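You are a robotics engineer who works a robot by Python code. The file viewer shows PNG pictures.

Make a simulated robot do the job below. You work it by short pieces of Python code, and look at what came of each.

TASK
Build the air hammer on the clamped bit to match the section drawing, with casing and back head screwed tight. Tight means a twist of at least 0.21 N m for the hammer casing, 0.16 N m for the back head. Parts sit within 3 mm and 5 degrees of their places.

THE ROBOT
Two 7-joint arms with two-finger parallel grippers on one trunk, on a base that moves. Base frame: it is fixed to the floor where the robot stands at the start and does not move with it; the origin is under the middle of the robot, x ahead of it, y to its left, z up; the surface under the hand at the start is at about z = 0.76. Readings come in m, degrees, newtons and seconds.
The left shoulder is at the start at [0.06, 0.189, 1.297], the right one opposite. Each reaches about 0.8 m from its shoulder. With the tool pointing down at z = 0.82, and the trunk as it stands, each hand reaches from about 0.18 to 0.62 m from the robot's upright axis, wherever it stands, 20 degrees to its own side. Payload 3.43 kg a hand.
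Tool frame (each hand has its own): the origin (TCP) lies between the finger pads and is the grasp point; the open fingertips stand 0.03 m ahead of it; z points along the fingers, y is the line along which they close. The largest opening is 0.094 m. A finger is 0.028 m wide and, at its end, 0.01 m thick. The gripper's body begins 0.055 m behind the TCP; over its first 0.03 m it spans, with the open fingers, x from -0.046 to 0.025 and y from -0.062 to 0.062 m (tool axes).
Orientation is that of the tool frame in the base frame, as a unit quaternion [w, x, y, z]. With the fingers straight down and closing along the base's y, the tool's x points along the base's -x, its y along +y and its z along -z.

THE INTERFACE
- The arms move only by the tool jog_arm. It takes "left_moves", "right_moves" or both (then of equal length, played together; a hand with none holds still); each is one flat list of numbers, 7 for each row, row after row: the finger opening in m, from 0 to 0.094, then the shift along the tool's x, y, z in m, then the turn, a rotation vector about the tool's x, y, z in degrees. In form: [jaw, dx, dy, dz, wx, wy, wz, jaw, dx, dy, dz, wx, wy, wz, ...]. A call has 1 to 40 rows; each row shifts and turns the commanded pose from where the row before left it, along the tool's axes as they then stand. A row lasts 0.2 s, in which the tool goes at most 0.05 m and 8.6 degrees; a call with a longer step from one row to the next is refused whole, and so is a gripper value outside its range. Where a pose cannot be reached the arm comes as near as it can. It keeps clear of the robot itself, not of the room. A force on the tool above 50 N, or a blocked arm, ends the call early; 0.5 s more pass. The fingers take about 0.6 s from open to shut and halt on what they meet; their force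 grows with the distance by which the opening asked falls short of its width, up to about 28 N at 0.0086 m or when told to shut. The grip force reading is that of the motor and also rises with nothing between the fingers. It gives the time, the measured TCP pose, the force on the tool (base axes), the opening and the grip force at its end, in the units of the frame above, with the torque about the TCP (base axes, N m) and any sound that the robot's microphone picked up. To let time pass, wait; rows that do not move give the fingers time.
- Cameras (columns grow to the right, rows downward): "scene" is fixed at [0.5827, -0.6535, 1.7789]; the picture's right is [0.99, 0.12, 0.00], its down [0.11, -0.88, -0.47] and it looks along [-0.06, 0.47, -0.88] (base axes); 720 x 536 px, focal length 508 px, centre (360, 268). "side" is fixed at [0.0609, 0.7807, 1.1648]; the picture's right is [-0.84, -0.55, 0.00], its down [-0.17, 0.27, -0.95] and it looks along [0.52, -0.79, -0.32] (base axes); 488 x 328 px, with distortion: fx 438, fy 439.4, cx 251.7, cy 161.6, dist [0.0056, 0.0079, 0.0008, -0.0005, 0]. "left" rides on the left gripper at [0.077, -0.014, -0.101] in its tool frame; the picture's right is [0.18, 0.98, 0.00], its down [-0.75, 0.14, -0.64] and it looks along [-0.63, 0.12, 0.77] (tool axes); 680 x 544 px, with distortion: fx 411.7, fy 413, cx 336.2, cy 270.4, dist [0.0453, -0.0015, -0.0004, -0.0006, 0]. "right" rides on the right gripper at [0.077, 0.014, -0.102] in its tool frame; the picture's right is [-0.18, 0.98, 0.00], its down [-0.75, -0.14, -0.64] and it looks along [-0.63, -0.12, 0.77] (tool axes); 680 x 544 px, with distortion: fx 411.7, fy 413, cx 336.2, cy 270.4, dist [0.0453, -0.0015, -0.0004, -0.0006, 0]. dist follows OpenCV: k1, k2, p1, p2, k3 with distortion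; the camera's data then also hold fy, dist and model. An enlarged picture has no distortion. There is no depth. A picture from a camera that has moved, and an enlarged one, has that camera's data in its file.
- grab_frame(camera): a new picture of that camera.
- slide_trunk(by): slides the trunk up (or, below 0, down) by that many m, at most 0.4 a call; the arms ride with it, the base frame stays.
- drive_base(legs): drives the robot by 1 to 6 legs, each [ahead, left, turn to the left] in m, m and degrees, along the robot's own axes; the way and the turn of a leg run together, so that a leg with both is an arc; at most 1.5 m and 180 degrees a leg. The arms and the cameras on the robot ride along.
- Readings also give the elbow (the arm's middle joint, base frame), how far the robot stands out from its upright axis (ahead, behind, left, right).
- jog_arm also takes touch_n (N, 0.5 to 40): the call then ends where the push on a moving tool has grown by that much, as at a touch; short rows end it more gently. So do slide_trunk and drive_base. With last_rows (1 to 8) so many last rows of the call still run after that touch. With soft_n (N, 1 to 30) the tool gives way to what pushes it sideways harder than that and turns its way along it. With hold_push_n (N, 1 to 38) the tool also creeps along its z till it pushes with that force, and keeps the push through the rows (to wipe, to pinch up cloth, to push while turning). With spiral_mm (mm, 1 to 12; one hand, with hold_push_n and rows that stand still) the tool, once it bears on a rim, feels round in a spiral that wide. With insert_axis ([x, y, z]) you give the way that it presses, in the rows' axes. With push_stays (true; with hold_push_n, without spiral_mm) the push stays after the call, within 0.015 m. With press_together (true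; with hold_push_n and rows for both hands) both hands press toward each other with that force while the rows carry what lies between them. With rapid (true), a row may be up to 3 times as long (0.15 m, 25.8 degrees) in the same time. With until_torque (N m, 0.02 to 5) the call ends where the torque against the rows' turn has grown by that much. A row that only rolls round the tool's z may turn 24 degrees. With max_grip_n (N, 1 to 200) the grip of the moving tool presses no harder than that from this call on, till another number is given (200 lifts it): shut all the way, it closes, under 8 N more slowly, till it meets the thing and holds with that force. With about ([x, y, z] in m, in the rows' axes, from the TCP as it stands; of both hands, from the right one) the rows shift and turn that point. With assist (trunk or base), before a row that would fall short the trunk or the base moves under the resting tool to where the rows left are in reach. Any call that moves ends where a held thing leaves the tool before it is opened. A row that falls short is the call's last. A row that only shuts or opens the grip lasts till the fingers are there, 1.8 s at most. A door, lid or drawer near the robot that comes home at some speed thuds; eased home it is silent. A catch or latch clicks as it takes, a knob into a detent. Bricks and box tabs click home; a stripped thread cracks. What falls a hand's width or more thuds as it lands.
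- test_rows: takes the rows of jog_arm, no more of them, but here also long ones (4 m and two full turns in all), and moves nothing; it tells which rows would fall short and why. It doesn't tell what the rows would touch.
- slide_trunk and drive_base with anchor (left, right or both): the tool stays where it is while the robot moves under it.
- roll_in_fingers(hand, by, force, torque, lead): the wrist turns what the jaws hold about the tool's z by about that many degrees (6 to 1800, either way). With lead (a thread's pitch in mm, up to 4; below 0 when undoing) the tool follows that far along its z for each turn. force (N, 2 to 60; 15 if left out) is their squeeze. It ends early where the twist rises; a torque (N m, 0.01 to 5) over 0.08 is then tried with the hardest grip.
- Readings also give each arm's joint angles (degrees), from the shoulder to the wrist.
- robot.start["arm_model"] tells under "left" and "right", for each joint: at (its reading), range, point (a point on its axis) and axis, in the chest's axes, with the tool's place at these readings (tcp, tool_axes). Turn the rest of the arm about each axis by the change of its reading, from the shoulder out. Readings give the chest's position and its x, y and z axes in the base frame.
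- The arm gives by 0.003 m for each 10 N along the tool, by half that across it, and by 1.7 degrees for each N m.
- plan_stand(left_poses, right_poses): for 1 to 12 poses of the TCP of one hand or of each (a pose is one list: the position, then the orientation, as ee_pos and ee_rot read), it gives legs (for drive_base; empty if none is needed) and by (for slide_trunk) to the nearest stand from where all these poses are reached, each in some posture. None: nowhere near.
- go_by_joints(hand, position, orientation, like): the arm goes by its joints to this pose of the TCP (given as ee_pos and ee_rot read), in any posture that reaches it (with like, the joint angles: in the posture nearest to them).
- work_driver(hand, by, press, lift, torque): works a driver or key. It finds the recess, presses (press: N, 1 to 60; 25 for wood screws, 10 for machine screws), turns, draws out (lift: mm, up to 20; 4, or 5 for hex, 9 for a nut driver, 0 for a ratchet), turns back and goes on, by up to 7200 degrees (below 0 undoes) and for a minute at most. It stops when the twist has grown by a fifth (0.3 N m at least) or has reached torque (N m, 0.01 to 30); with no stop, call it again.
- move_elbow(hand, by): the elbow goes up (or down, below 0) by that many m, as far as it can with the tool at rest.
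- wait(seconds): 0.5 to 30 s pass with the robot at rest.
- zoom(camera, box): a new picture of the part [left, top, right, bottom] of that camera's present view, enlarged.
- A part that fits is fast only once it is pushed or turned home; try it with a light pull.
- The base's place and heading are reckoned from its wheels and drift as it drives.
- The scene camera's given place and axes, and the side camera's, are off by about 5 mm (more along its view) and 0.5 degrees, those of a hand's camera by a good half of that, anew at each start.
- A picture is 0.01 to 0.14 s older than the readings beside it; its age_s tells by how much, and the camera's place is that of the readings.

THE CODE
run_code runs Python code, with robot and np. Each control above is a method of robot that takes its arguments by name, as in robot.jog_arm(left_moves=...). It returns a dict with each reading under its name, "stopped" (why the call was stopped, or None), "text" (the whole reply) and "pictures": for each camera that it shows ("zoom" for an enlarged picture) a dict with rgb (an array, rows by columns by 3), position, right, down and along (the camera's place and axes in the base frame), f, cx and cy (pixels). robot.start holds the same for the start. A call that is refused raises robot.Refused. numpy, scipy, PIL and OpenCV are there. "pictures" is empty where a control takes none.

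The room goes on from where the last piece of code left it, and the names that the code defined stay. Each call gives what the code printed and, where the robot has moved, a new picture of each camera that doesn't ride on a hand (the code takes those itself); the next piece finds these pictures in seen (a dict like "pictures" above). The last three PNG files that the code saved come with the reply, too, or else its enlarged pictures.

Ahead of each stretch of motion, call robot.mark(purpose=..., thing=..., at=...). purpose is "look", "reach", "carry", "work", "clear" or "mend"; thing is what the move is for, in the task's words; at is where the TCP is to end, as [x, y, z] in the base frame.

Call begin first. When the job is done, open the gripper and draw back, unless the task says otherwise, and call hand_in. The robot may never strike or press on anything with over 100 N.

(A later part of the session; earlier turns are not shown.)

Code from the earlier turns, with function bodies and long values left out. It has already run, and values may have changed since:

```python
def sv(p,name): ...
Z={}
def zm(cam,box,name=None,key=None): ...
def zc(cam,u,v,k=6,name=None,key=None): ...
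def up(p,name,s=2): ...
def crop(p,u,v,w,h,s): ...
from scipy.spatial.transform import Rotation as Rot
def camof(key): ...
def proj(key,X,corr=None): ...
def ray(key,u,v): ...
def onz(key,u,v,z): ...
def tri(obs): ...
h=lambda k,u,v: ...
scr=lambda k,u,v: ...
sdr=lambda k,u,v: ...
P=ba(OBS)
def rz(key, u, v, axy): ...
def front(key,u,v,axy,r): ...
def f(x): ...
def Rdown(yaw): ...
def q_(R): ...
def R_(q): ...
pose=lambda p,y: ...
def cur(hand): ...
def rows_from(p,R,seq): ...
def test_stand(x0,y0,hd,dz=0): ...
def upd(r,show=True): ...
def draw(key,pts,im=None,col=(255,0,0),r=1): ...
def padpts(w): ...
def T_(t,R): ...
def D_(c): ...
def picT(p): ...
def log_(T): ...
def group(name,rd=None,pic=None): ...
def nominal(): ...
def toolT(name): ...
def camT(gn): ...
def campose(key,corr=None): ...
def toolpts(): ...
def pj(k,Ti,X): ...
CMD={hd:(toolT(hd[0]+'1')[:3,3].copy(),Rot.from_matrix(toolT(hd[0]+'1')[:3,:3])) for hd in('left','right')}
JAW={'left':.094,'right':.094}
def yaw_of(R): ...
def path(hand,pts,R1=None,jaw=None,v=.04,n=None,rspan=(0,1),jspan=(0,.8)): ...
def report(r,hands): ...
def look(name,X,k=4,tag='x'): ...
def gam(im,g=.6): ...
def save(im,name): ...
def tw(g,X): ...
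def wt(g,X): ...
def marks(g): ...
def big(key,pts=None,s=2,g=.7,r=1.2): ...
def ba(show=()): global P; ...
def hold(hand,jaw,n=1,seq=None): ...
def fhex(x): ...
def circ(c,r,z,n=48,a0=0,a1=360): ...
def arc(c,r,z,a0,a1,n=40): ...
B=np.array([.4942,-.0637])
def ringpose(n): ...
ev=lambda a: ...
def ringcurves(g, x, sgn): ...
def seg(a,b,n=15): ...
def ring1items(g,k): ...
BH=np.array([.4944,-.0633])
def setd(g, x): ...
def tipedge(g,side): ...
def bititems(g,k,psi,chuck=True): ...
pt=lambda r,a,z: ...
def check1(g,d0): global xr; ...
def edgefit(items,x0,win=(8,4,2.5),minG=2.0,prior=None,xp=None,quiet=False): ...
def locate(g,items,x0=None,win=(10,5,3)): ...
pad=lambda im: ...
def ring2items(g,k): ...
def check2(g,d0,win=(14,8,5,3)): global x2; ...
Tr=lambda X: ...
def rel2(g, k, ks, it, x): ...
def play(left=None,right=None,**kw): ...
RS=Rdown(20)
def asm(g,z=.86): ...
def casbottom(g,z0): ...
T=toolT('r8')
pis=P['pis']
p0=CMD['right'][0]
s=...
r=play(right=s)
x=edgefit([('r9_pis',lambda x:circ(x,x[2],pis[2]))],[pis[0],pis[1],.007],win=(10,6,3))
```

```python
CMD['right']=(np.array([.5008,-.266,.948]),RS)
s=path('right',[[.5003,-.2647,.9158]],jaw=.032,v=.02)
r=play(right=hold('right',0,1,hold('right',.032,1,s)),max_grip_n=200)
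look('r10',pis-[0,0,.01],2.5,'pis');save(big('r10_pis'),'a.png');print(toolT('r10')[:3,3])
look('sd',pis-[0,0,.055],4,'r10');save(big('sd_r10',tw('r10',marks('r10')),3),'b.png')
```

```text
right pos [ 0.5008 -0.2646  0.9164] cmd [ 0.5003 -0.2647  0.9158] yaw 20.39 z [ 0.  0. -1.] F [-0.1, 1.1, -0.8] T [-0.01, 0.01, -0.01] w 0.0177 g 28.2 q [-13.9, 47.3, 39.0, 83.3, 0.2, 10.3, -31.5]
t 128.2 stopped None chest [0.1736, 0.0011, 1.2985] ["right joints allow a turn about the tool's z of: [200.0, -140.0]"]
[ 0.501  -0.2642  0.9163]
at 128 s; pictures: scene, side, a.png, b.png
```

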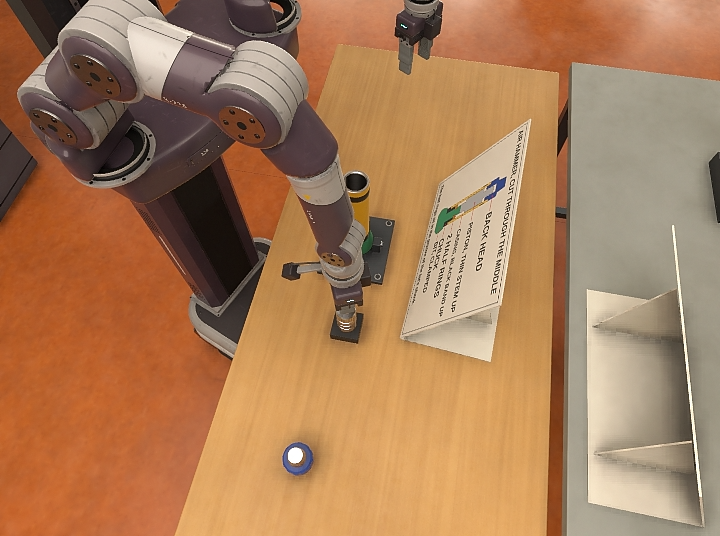

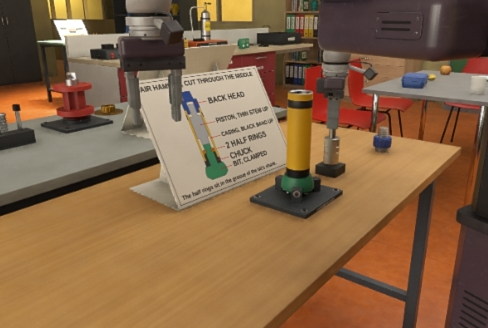

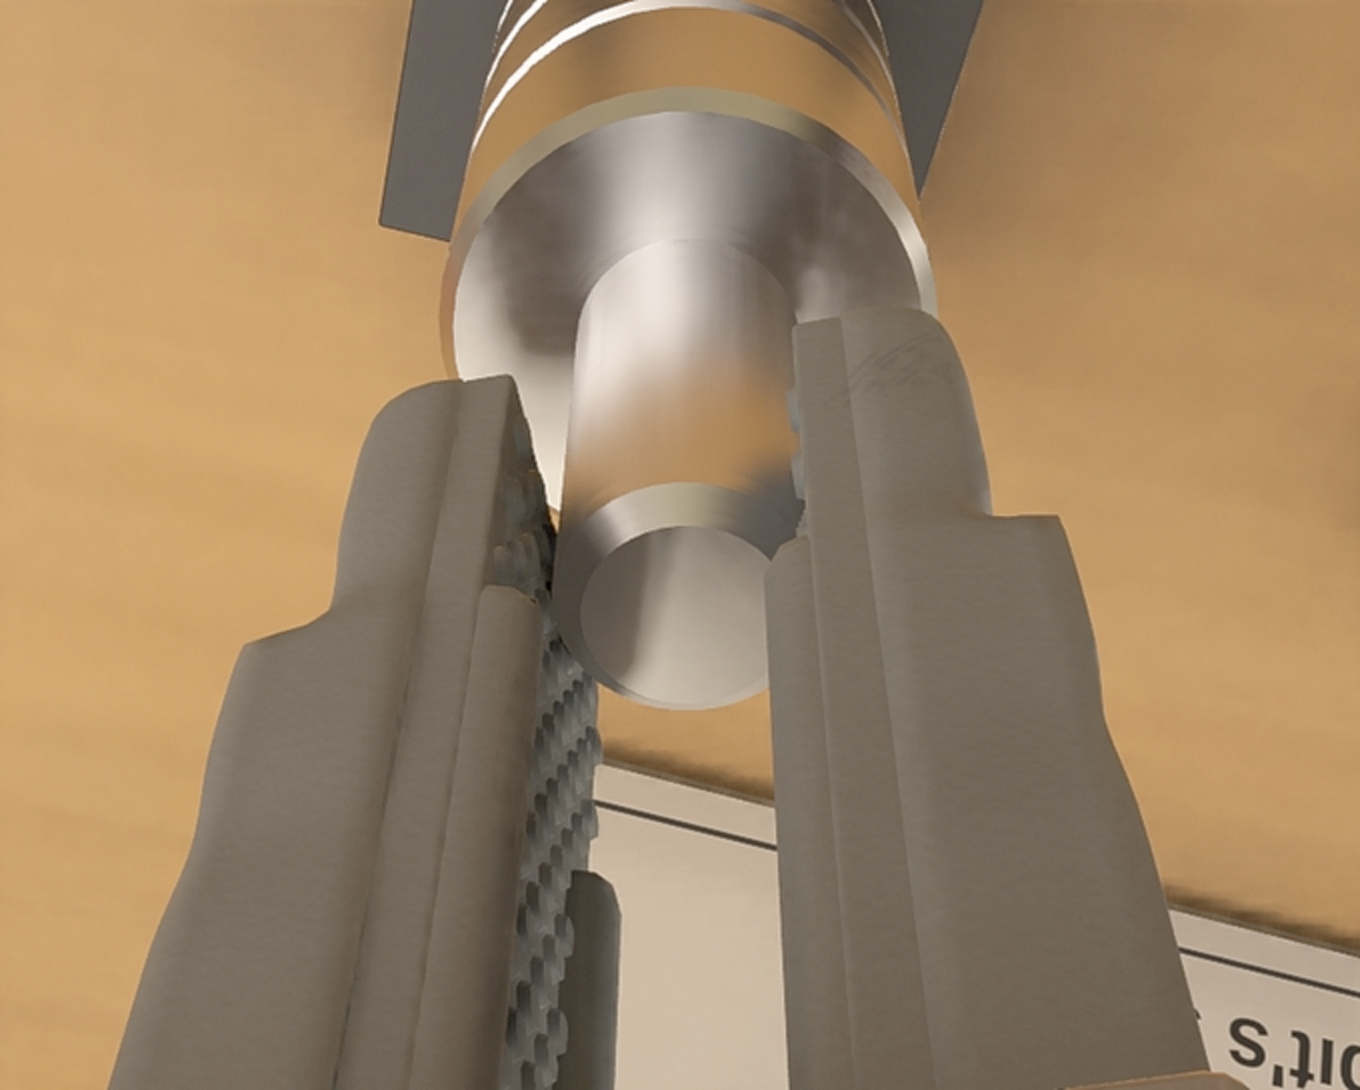

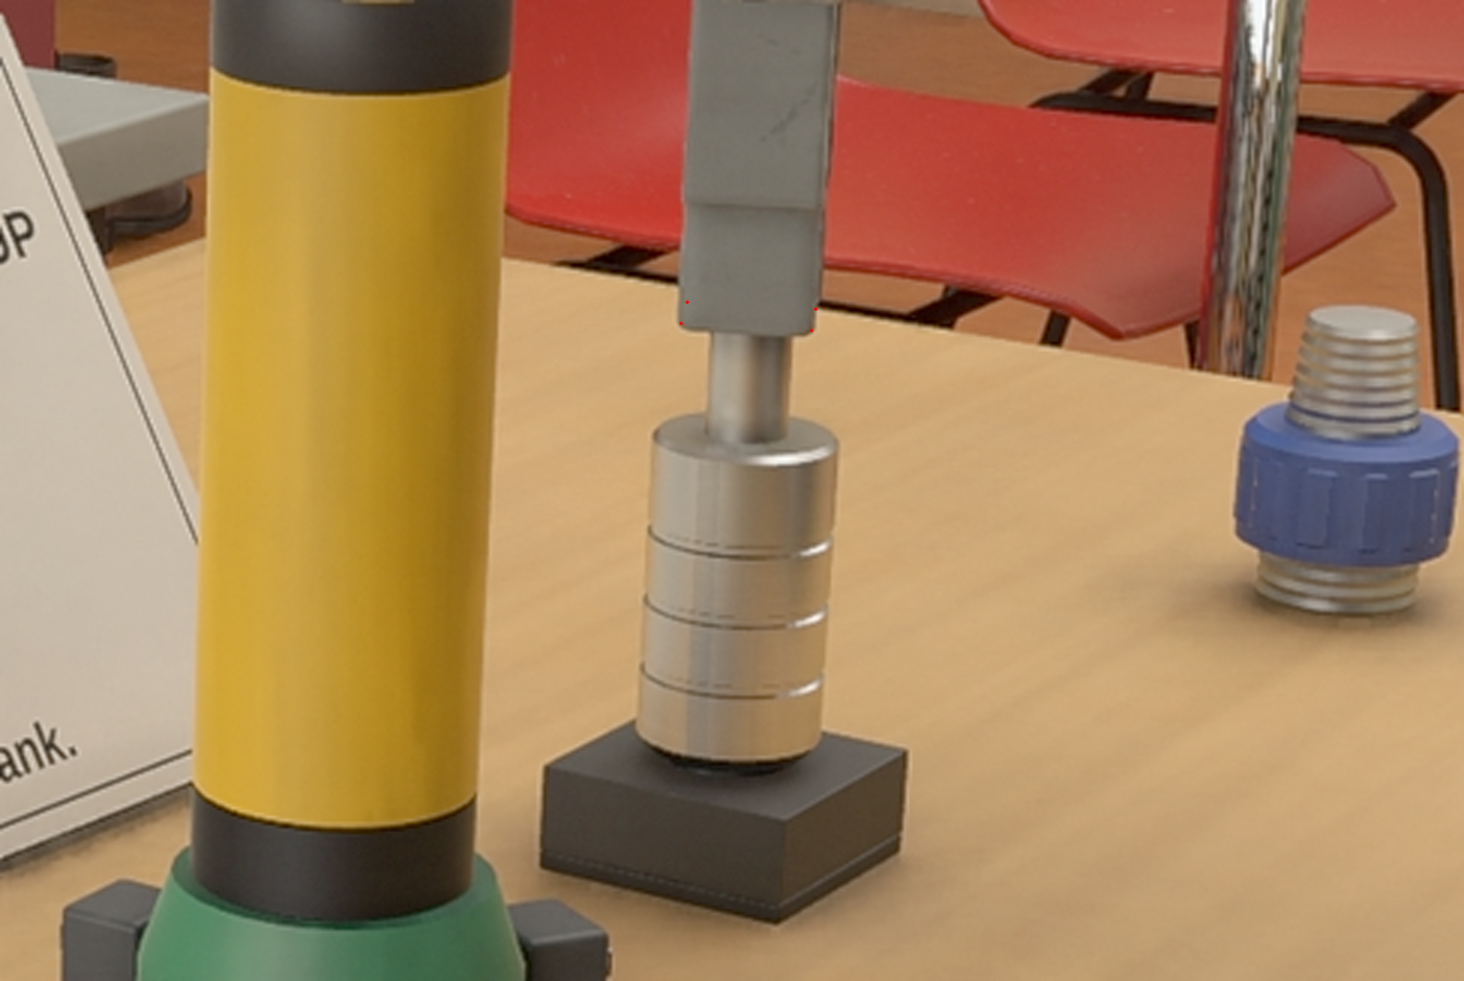

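```python
M=np.array([.4946,-.064])
def stem(g):
    k=g+'_pis'
    if k not in Z: group(g);look(g,tw(g,[0,0,.026])[0],2.5,'pis')
    return edgefit([(k,lambda x:tw(g,arc(x,.007,.016,-110,60))),(k,lambda x:tw(g,arc(x[2:],.0185,.056,-80,70)))],[.0005,0,.0005,0],win=(6,4,3))
a0=stem('r10')
robot.mark(purpose='carry',thing='piston',at=[float(M[0]),float(M[1]),1.04])
p0=CMD['right'][0]
r=play(right=path('right',[p0+[0,0,.016]],n=4))
a1=stem('r11')
if abs(a1-a0)[:2].max()<.0008 and r['right_force'][2]<-6:
    s=path('right',[[p0[0],p0[1],1.08],[p0[0],p0[1],1.185],[M[0],M[1],1.19],[M[0],M[1],1.166]],v=.03)
    print(np.array([p for p,_,_ in s[-8:]]))
    r=play(right=s)
    stem('r12');look('r12',[*M,1.02],4,'m');save(big('r12_m',circ(M,.023,1.0082)),'a.png')
    look('sd',[*M,1.06],3.5,'r12');save(big('sd_r12',None,3),'b.png');look('sc',[*M,1.04],6,'r12');save(big('sc_r12',None,2),'c.png')
```

```text
fit [0.0012 0.0001 0.0016 0.0001] n 79 inl 68 med 0.25
right pos [ 0.5002 -0.265   0.9332] cmd [ 0.5003 -0.2647  0.9318] yaw 20.39 z [ 0.  0. -1.] F [-0.5, 0.1, -8.3] T [0.0, -0.01, 0.02] w 0.0177 g 27.4 q [-13.9, 44.1, 39.0, 85.7, 0.2, 11.2, -31.5]
t 129.5 stopped None chest [0.1737, -0.0001, 1.2982] ["right joints allow a turn about the tool's z of: [200.0, -140.0]"]
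fit [0.0012 0.0001 0.0016 0.0001] n 79 inl 69 med 0.23
[[ 0.4992 -0.2262  1.1784]
 [ 0.4984 -0.1984  1.1848]
 [ 0.4976 -0.17    1.1873]
 [ 0.4968 -0.1415  1.1877]
 [ 0.496  -0.1131  1.1866]
 [ 0.4952 -0.0849  1.1824]
 [ 0.4947 -0.0672  1.1737]
 [ 0.4946 -0.064   1.166 ]]
right pos [ 0.4953 -0.0654  1.1661] cmd [ 0.4946 -0.064   1.166 ] yaw 20.39 z [ 0.  0. -1.] F [-0.1, -0.5, -9.7] T [0.04, 0.0, 0.01] w 0.0177 g 28.9 q [-45.5, 13.8, 25.8, 99.1, 0.1, 41.2, 0.2]
t 133.3 stopped None chest [0.1726, 0.0003, 1.2973] ["right joints allow a turn about the tool's z of: [170.0, -170.0]"]
fit [0.0014 0.0001 0.0013 0.0001] n 79 inl 70 med 0.24
at 133 s; pictures: scene, side, a.png, b.png, c.png
```

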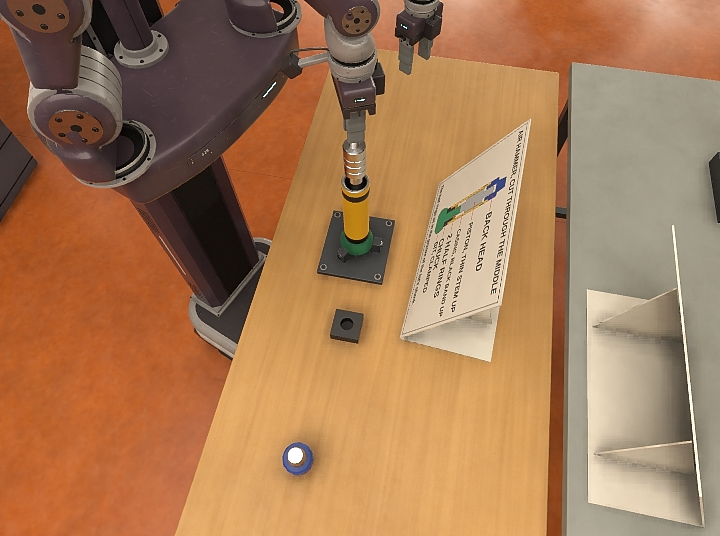

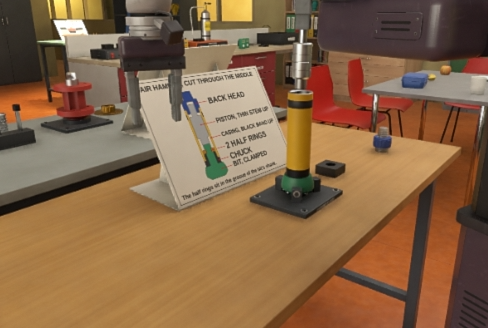

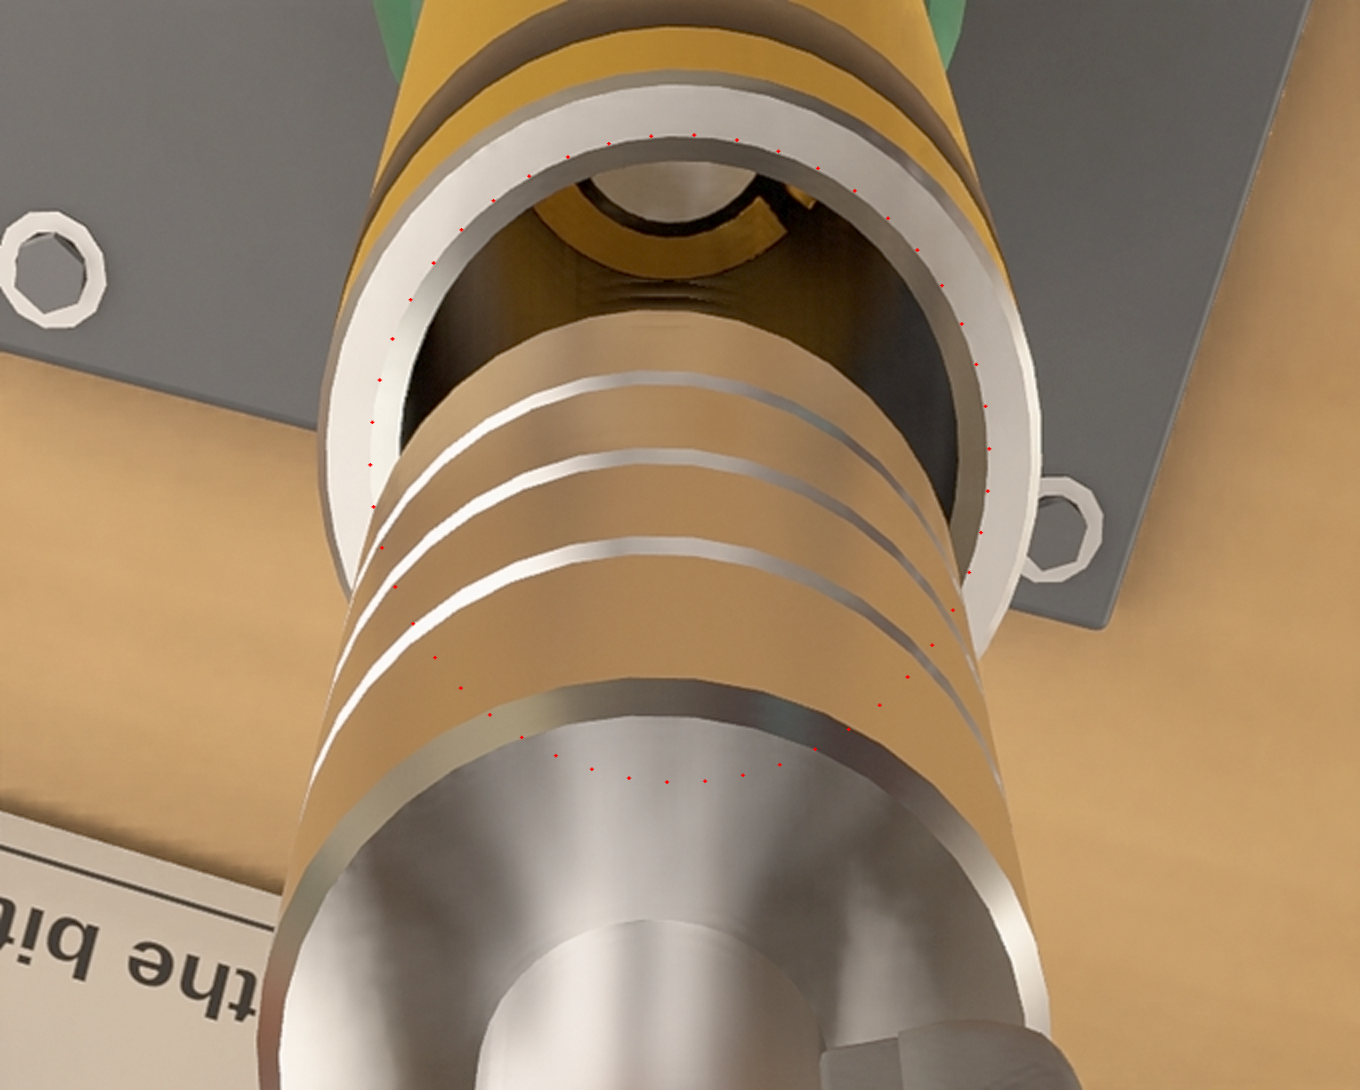

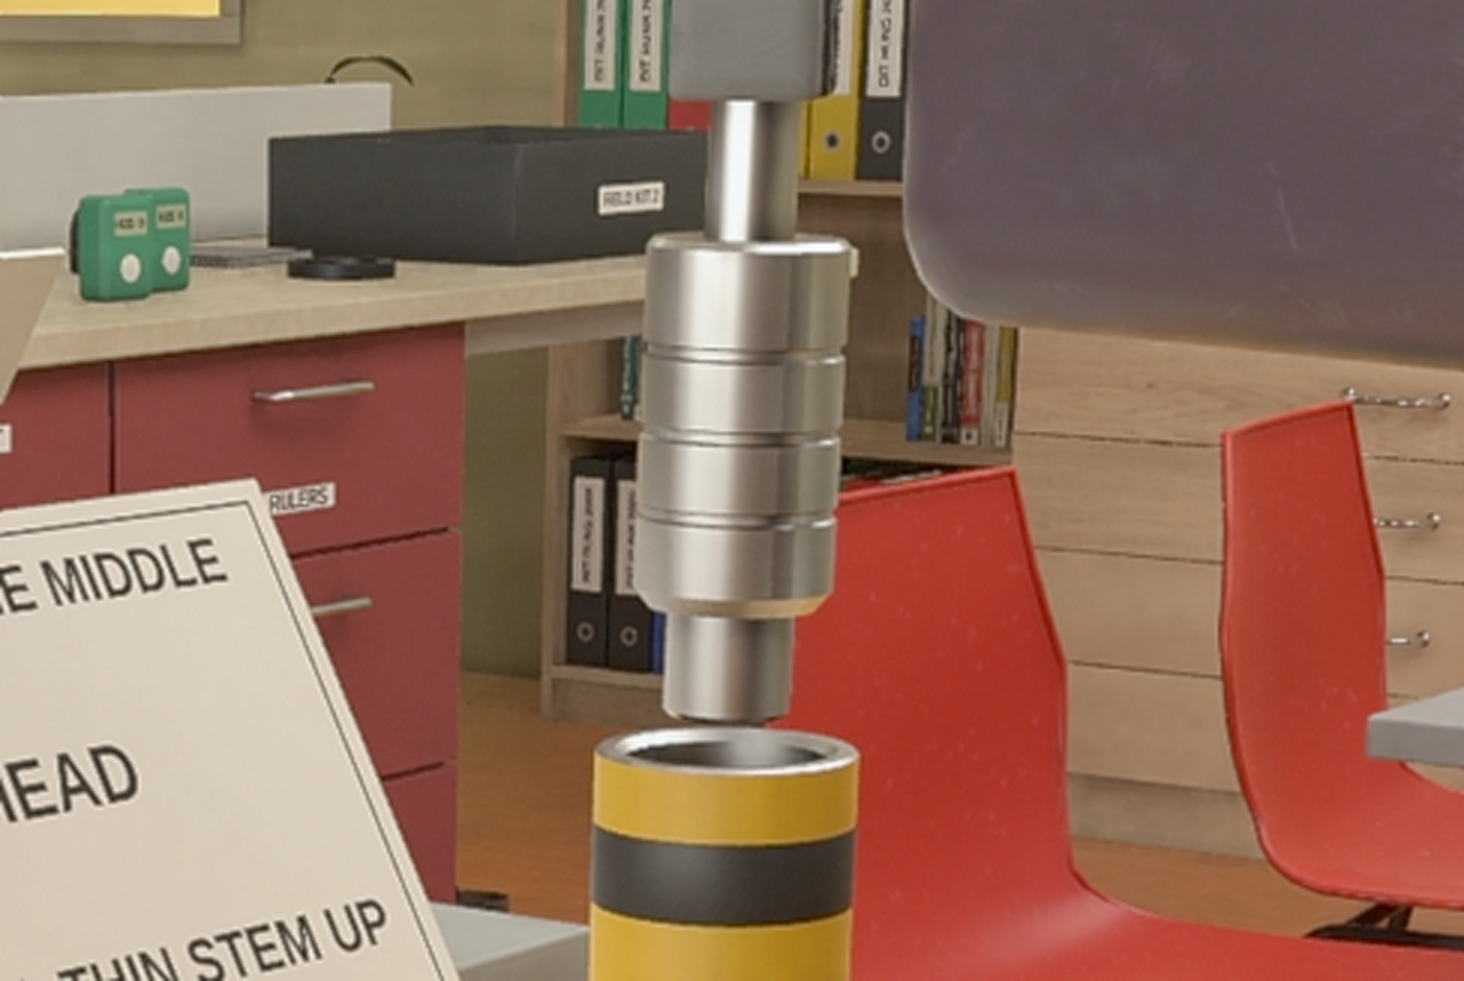

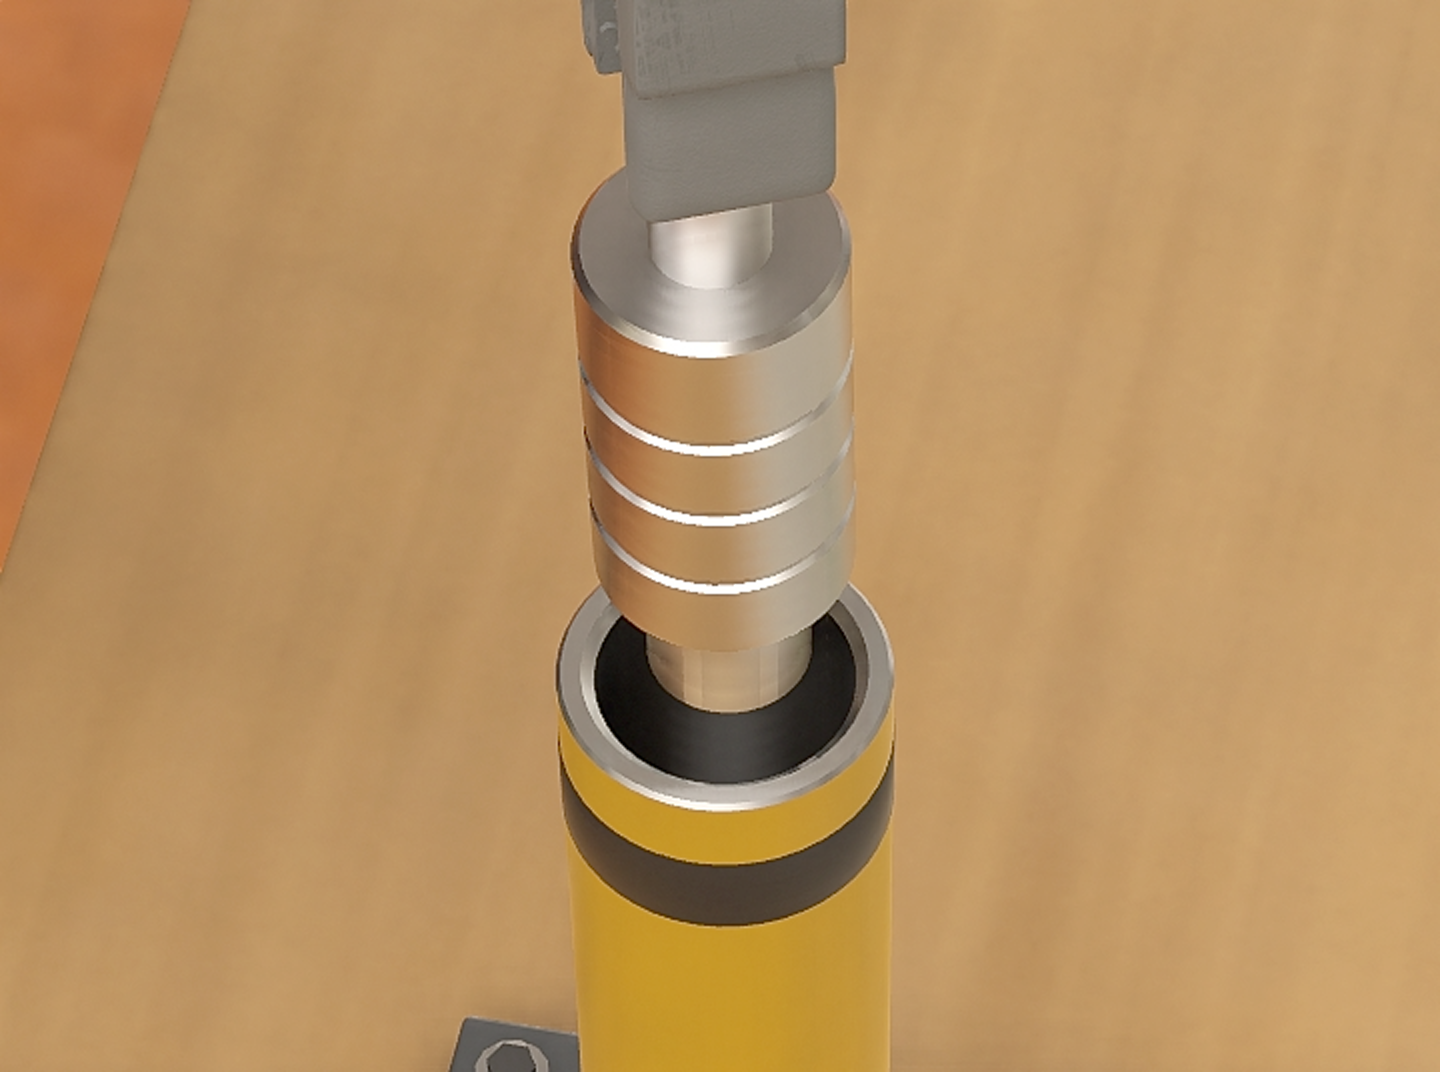

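```python
xp=edgefit([('r12_m',lambda x:arc(x,.02,x[2],200-60,200+60)),('sd_r12',lambda x:arc(x,.02,x[2],117-80,117+80)),('sc_r12',lambda x:arc(x,.02,x[2],-81-80,-81+80))],[.4946,-.065,1.0402],win=(8,5,3))
xm=edgefit([('r12_m',lambda x:arc(x,.023,x[2],200-90,200+90)),('sd_r12',lambda x:arc(x,.027,x[2]-.001,117-80,117+80)),('sc_r12',lambda x:arc(x,.027,x[2]-.001,-81-80,-81+80))],[.4946,-.064,1.0082],win=(5,4,3))
print('mouth - piston',(xm-xp)*1e3,toolT('r12')[:3,3],wt('r12',xp))
print('nose bottom',front('sd_r12',727/3,724/3,xp[:2],.0115),'shoulder',front('sd_r12',748/3,254/3,xp[:2],.02))
look('r12',[*BH,.875],6,'in');save(big('r12_in',np.vstack([circ(B,.0194,.8722),circ(B,.0104,.8877)]),2,.5),'a.png')
```

```text
fit [ 0.495  -0.0656  1.0407] n 115 inl 103 med 0.30
fit [ 0.4947 -0.064   1.0084] n 118 inl 99 med 0.25
mouth - piston [ -0.3354   1.5914 -32.222 ] [ 0.495  -0.0656  1.1661] [[-0.0001  0.      0.1255]]
nose bottom 1.0147480854432662 shoulder 1.1079407025785248
at 133 s; pictures: a.png
```

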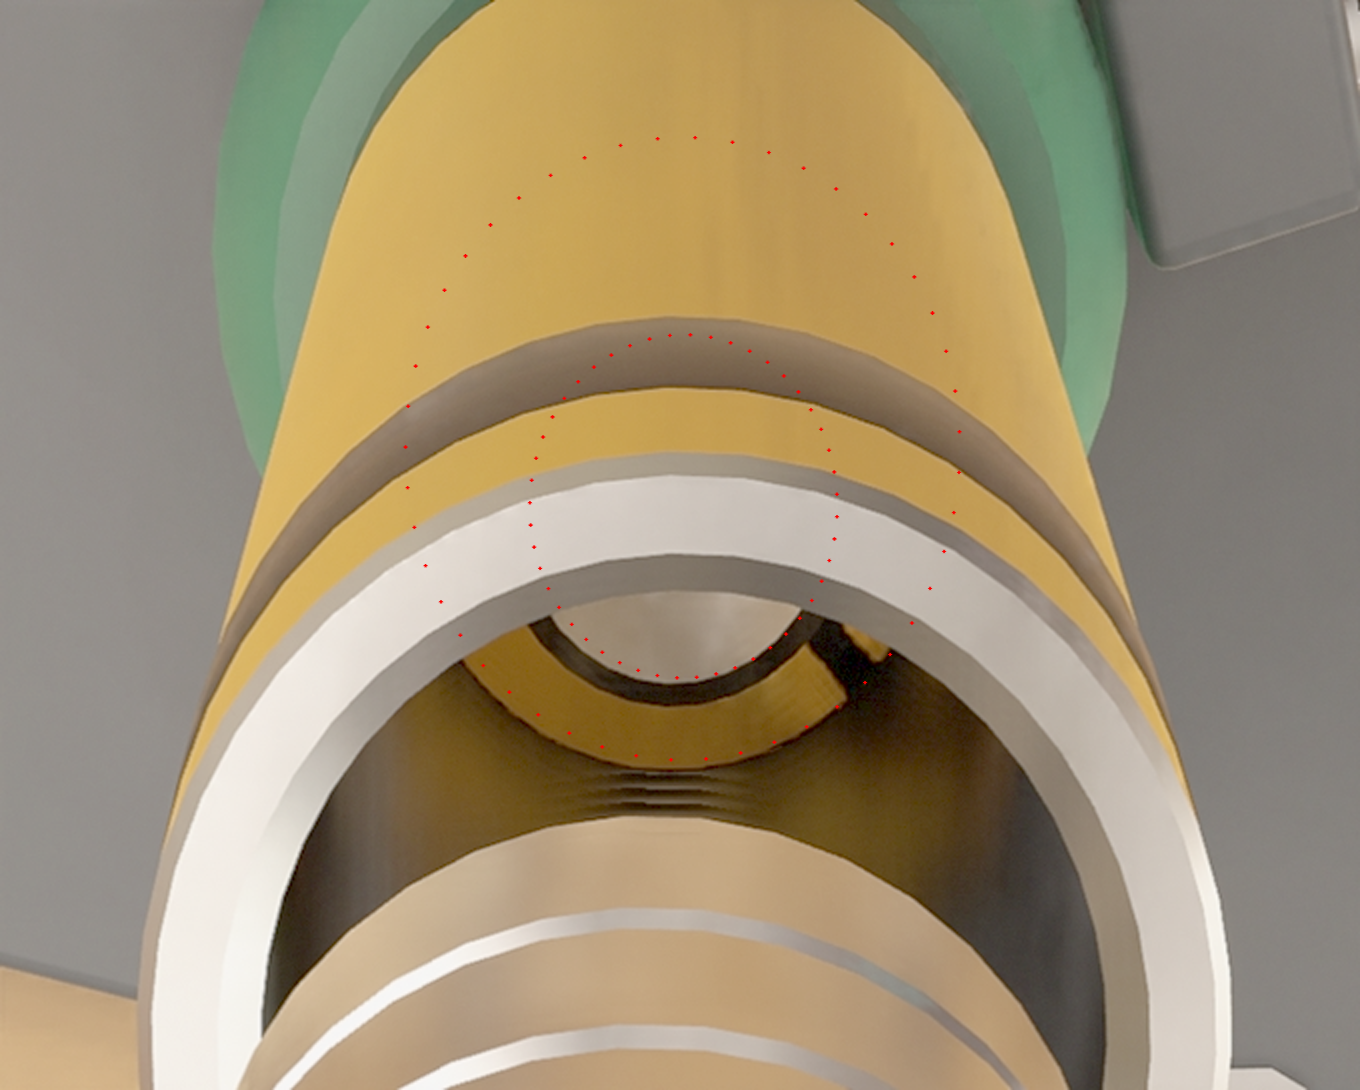

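```python
p0=CMD['right'][0]+[-.0003,.001,0]
r=play(right=[(np.array([p0[0],p0[1],z]),RS,0) for z in [1.155,1.138,1.134,1.13,1.10,1.07,1.048,1.044,1.042,1.0405,1.0395,1.0385,1.0375]],touch_n=7)
stem('r13');save(big('r13_pis'),'a.png');asm('r13',1.015);print(toolT('r13')[:3,3])
```

```text
right pos [ 0.4941 -0.0641  1.0398] cmd [ 0.4943 -0.063   1.0375] yaw 20.39 z [ 0.0023 -0.0016 -1.    ] F [0.3, -0.9, -3.9] T [-0.09, -0.05, -0.02] w 0.0177 g 27.9 q [-45.8, 28.3, 34.3, 94.3, -0.2, 23.0, 0.7]
t 139.4 stopped None chest [0.1726, 0.0006, 1.2974] ["right joints allow a turn about the tool's z of: [170.0, -170.0]"]
fit [ 0.0014  0.0001  0.     -0.0005] n 58 inl 47 med 0.22
[ 0.4943 -0.0641  1.04  ]
at 139 s; pictures: scene, side, a.png, b.png
```

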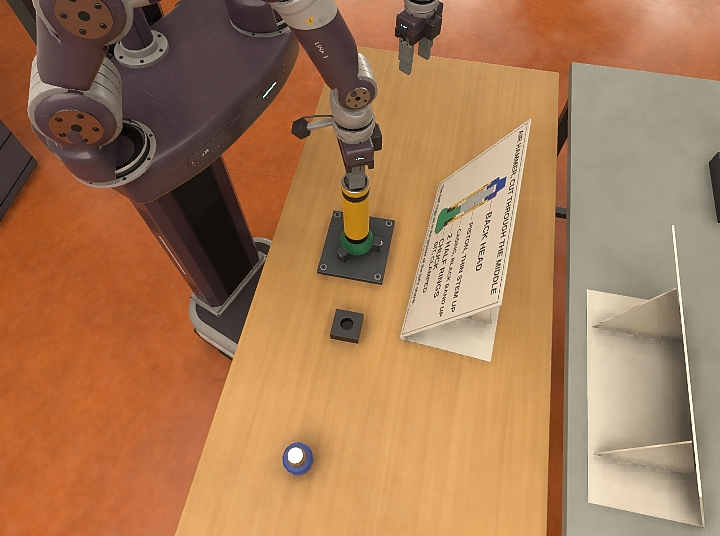

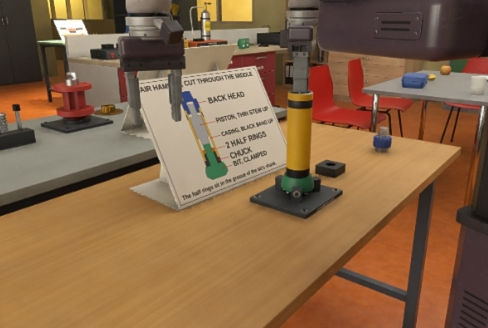

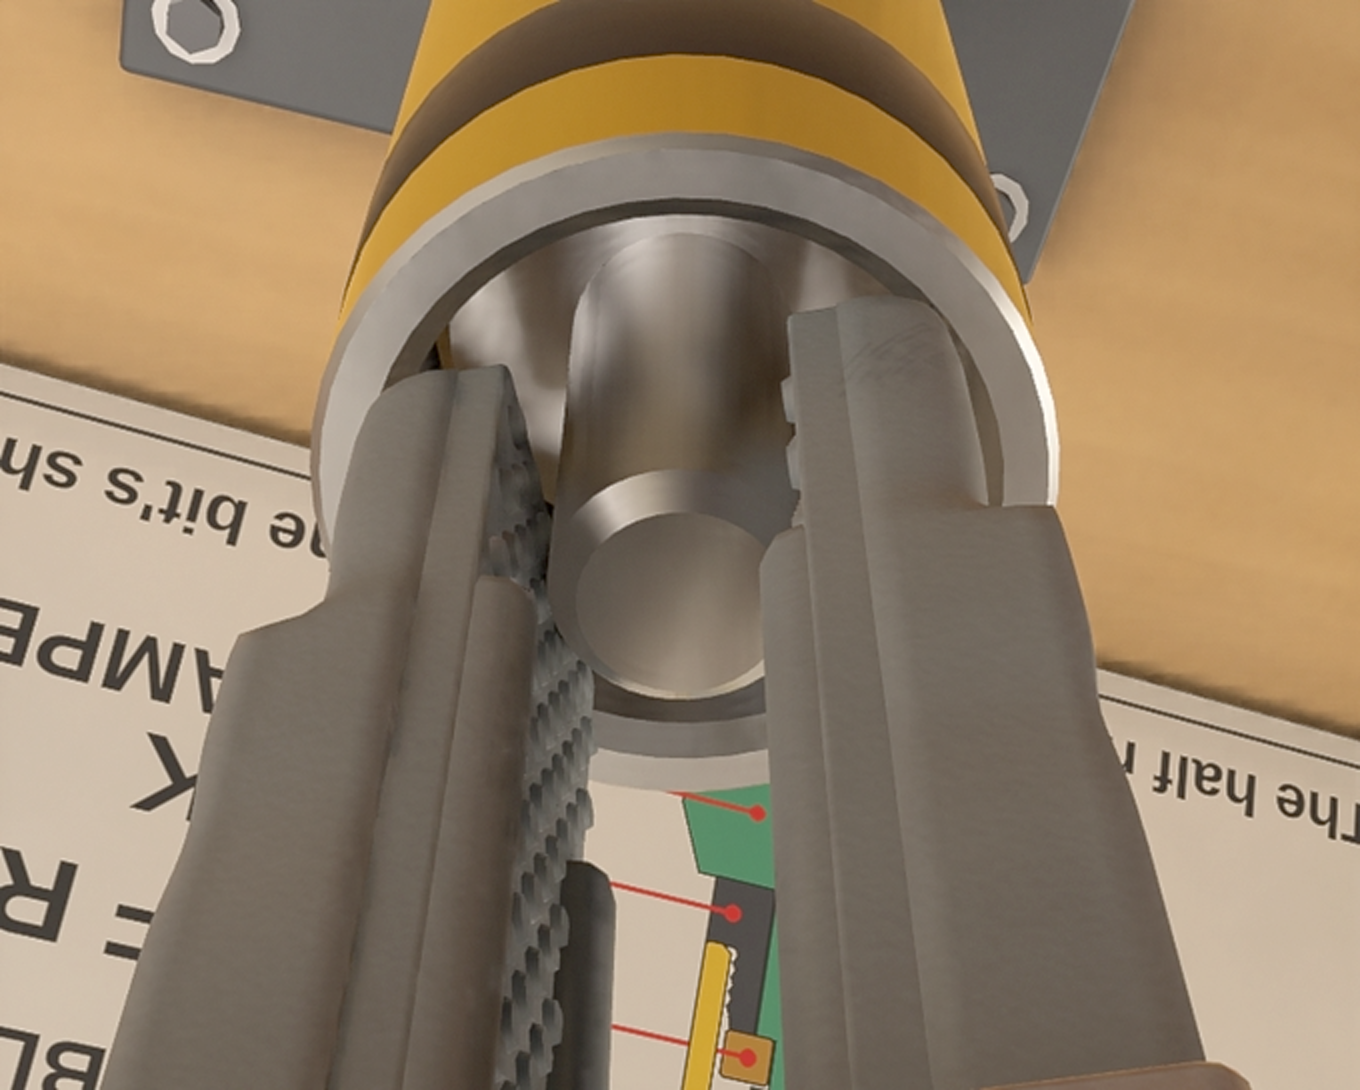

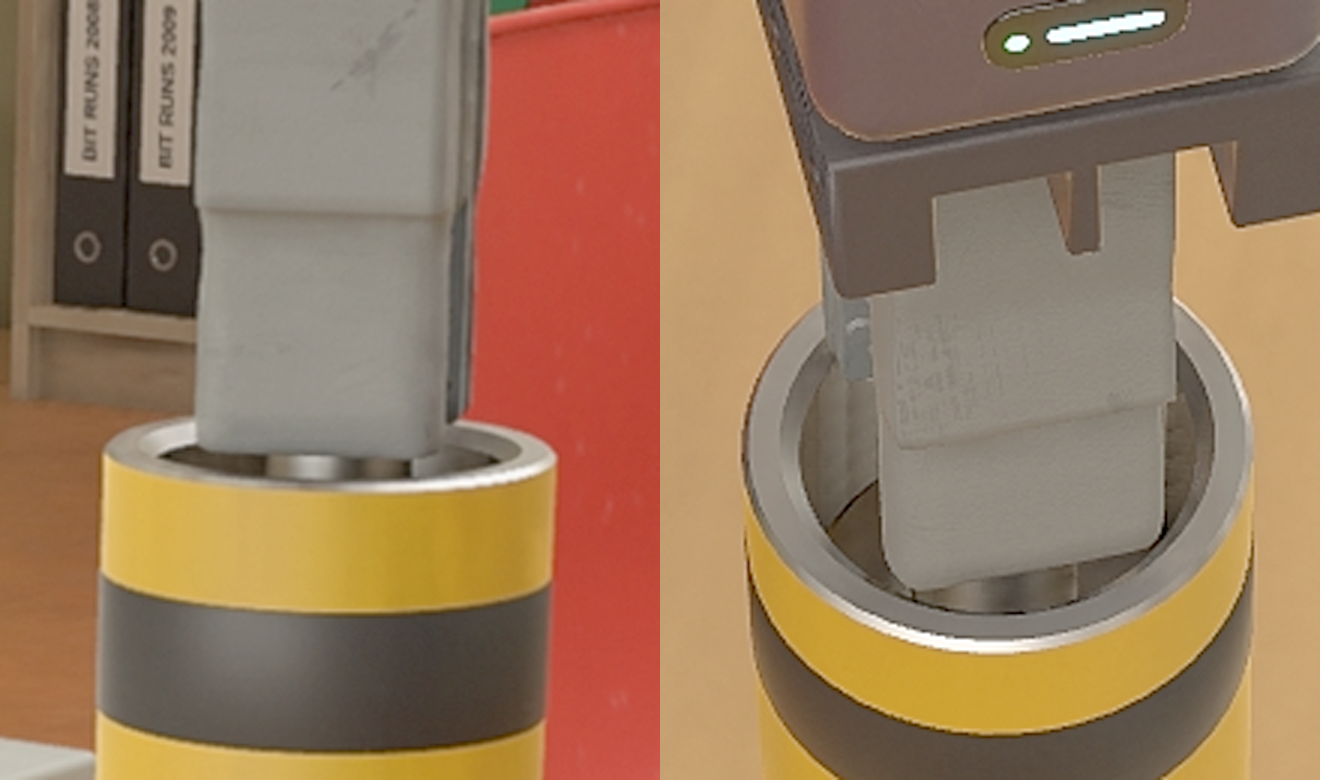

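```python
p0=CMD['right'][0]+[0,0,.0022]
robot.mark(purpose='clear',thing='piston',at=[float(M[0]),float(M[1]),1.07])
r=play(right=[(p0,RS,.032),(p0,RS,.032)])
hd_=P['head']
robot.mark(purpose='reach',thing='back head',at=[float(hd_[0]),float(hd_[1]),0.811])
s=path('right',[[p0[0],p0[1],1.065],[p0[0],p0[1],1.09],[hd_[0],hd_[1],1.02],[hd_[0],hd_[1],.882]],RS,.078,jspan=(.2,.8),v=.045)
print(np.array([np.r_[p,j] for p,_,j in s[:6]]))
r=play(right=s)
look('r14',hd_-[0,0,.015],2.5,'head');x=edgefit([('r14_head',lambda x:circ(x,x[2],hd_[2]))],[hd_[0],hd_[1],.0125],win=(10,6,3))
save(big('r14_head',circ(x,x[2],hd_[2])),'a.png');print(toolT('r14')[:3,3])
asm('r14',1.01)
xs=edgefit([('sc_r14',lambda x:circ(x,.007,x[2])),('sd_r14',lambda x:arc(x,.007,x[2],-63-70,-63+70))],[.4944,-.064,1.0238],win=(6,4,3))
xm=edgefit([('sd_r14',lambda x:arc(x,.027,x[2]-.001,117-80,117+80)),('sc_r14',lambda x:arc(x,.027,x[2]-.001,-81-80,-81+80))],[.4946,-.064,1.0082],win=(5,4,3))
```

```text
right pos [ 0.4942 -0.0641  1.0403] cmd [ 0.4943 -0.063   1.0397] yaw 20.39 z [ 0.0004 -0.002  -1.    ] F [0.6, 0.7, 0.2] T [0.01, -0.02, 0.04] w 0.0326 g 0.1 q [-45.7, 28.3, 34.2, 94.2, -0.2, 23.3, 0.8]
t 140.2 stopped None chest [0.1722, 0.0007, 1.2974] ["right joints allow a turn about the tool's z of: [170.0, -170.0]"]
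[[ 0.4943 -0.063   1.0566  0.032 ]
 [ 0.4928 -0.0791  1.0808  0.032 ]
 [ 0.4889 -0.1212  1.0783  0.032 ]
 [ 0.4849 -0.1631  1.0738  0.0358]
 [ 0.481  -0.205   1.0686  0.0406]
 [ 0.4771 -0.2468  1.0629  0.0454]]
right pos [ 0.4535 -0.5424  0.8818] cmd [ 0.4496 -0.5418  0.882 ] yaw 20.04 z [-0.0023  0.0016 -1.    ] F [0.1, 0.4, -0.2] T [0.01, 0.01, -0.01] w 0.0777 g 0.2 q [23.5, 68.6, 25.4, 58.0, 0.0, 28.1, -68.6]
t 144.6 stopped None chest [0.1729, -0.0009, 1.2972] ["right joints allow a turn about the tool's z of: [240.0, -100.0]"]
fit [ 0.4493 -0.5416  0.013 ] n 48 inl 48 med 0.07
[ 0.4532 -0.542   0.8817]
fit [ 0.4951 -0.0638  1.023 ] n 80 inl 67 med 0.24
fit [ 0.4945 -0.0639  1.0083] n 74 inl 70 med 0.03
at 145 s; pictures: scene, side, a.png, b.png
```

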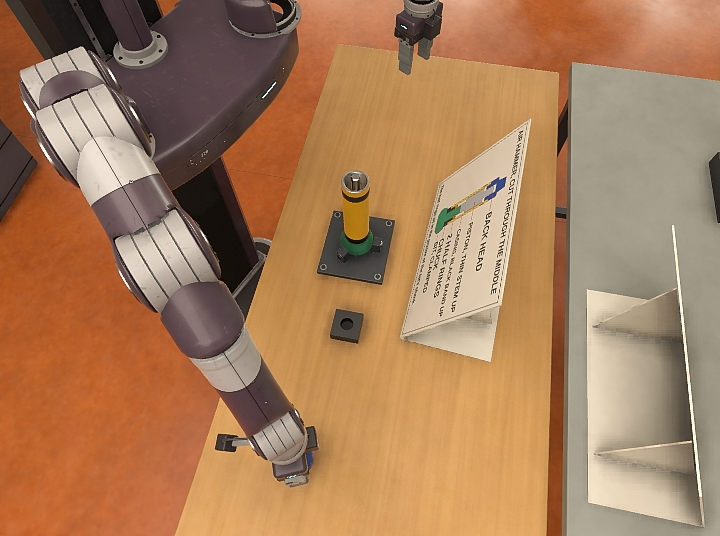

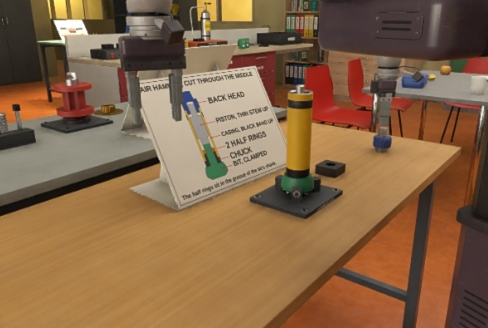

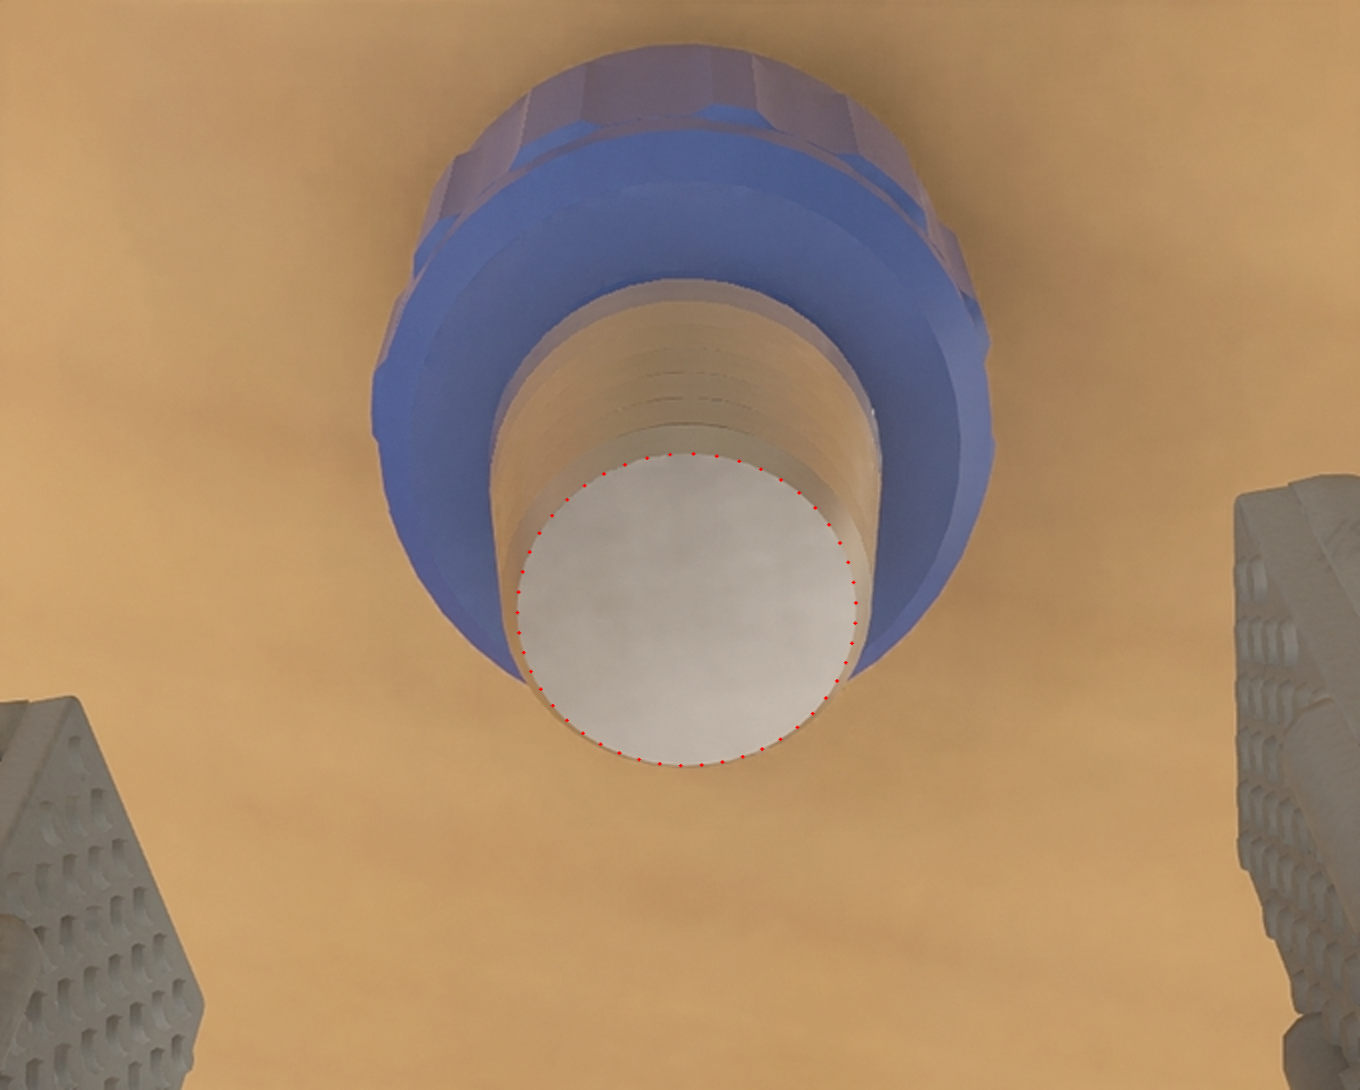

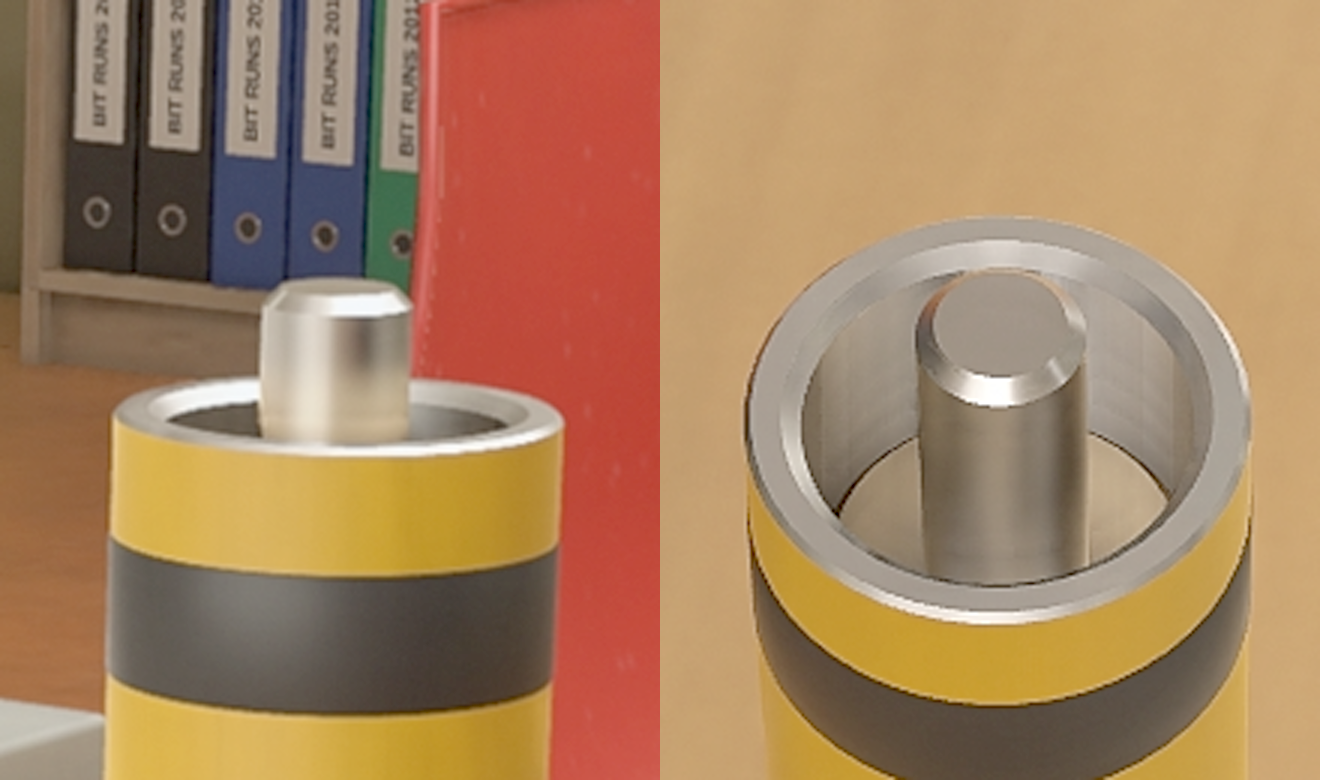

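```python
RS=Rdown(20.35);CMD['right']=(np.array([.453,-.542,.8817]),RS)
s=path('right',[[.4493,-.5416,.85],[.4493,-.5416,.8105]],jaw=.068,v=.03)
r=play(right=hold('right',0,1,hold('right',.068,1,s)))
look('r15',hd_-[0,0,.015],2,'head');print(toolT('r15')[:3,3])
zt=wt('r15',hd_)[0][2]
xh=edgefit([('r15_head',lambda x:tw('r15',circ(x,.013,x[2])))],[0,0,zt],win=(12,6,3));print(zt)
save(big('r15_head',tw('r15',circ(xh,.013,xh[2]))),'a.png')
look('sd',hd_-[0,0,.04],6,'r15');save(big('sd_r15',None,2),'b.png')
```

```text
right pos [ 0.4496 -0.541   0.8113] cmd [ 0.4493 -0.5416  0.8105] yaw 20.04 z [-0.0023  0.0016 -1.    ] F [-0.1, 2.0, 0.4] T [-0.04, -0.01, 0.03] w 0.0545 g 27.8 q [23.9, 83.7, 21.6, 46.9, 0.1, 27.9, -69.1]
t 146.6 stopped None chest [0.1729, -0.0007, 1.2971] ["right joints allow a turn about the tool's z of: [240.0, -100.0]"]
[ 0.4499 -0.5413  0.811 ]
fit [ 0.      0.0001 -0.0239] n 44 inl 42 med 0.12
-0.02389781392233281
at 147 s; pictures: scene, side, a.png, b.png
```

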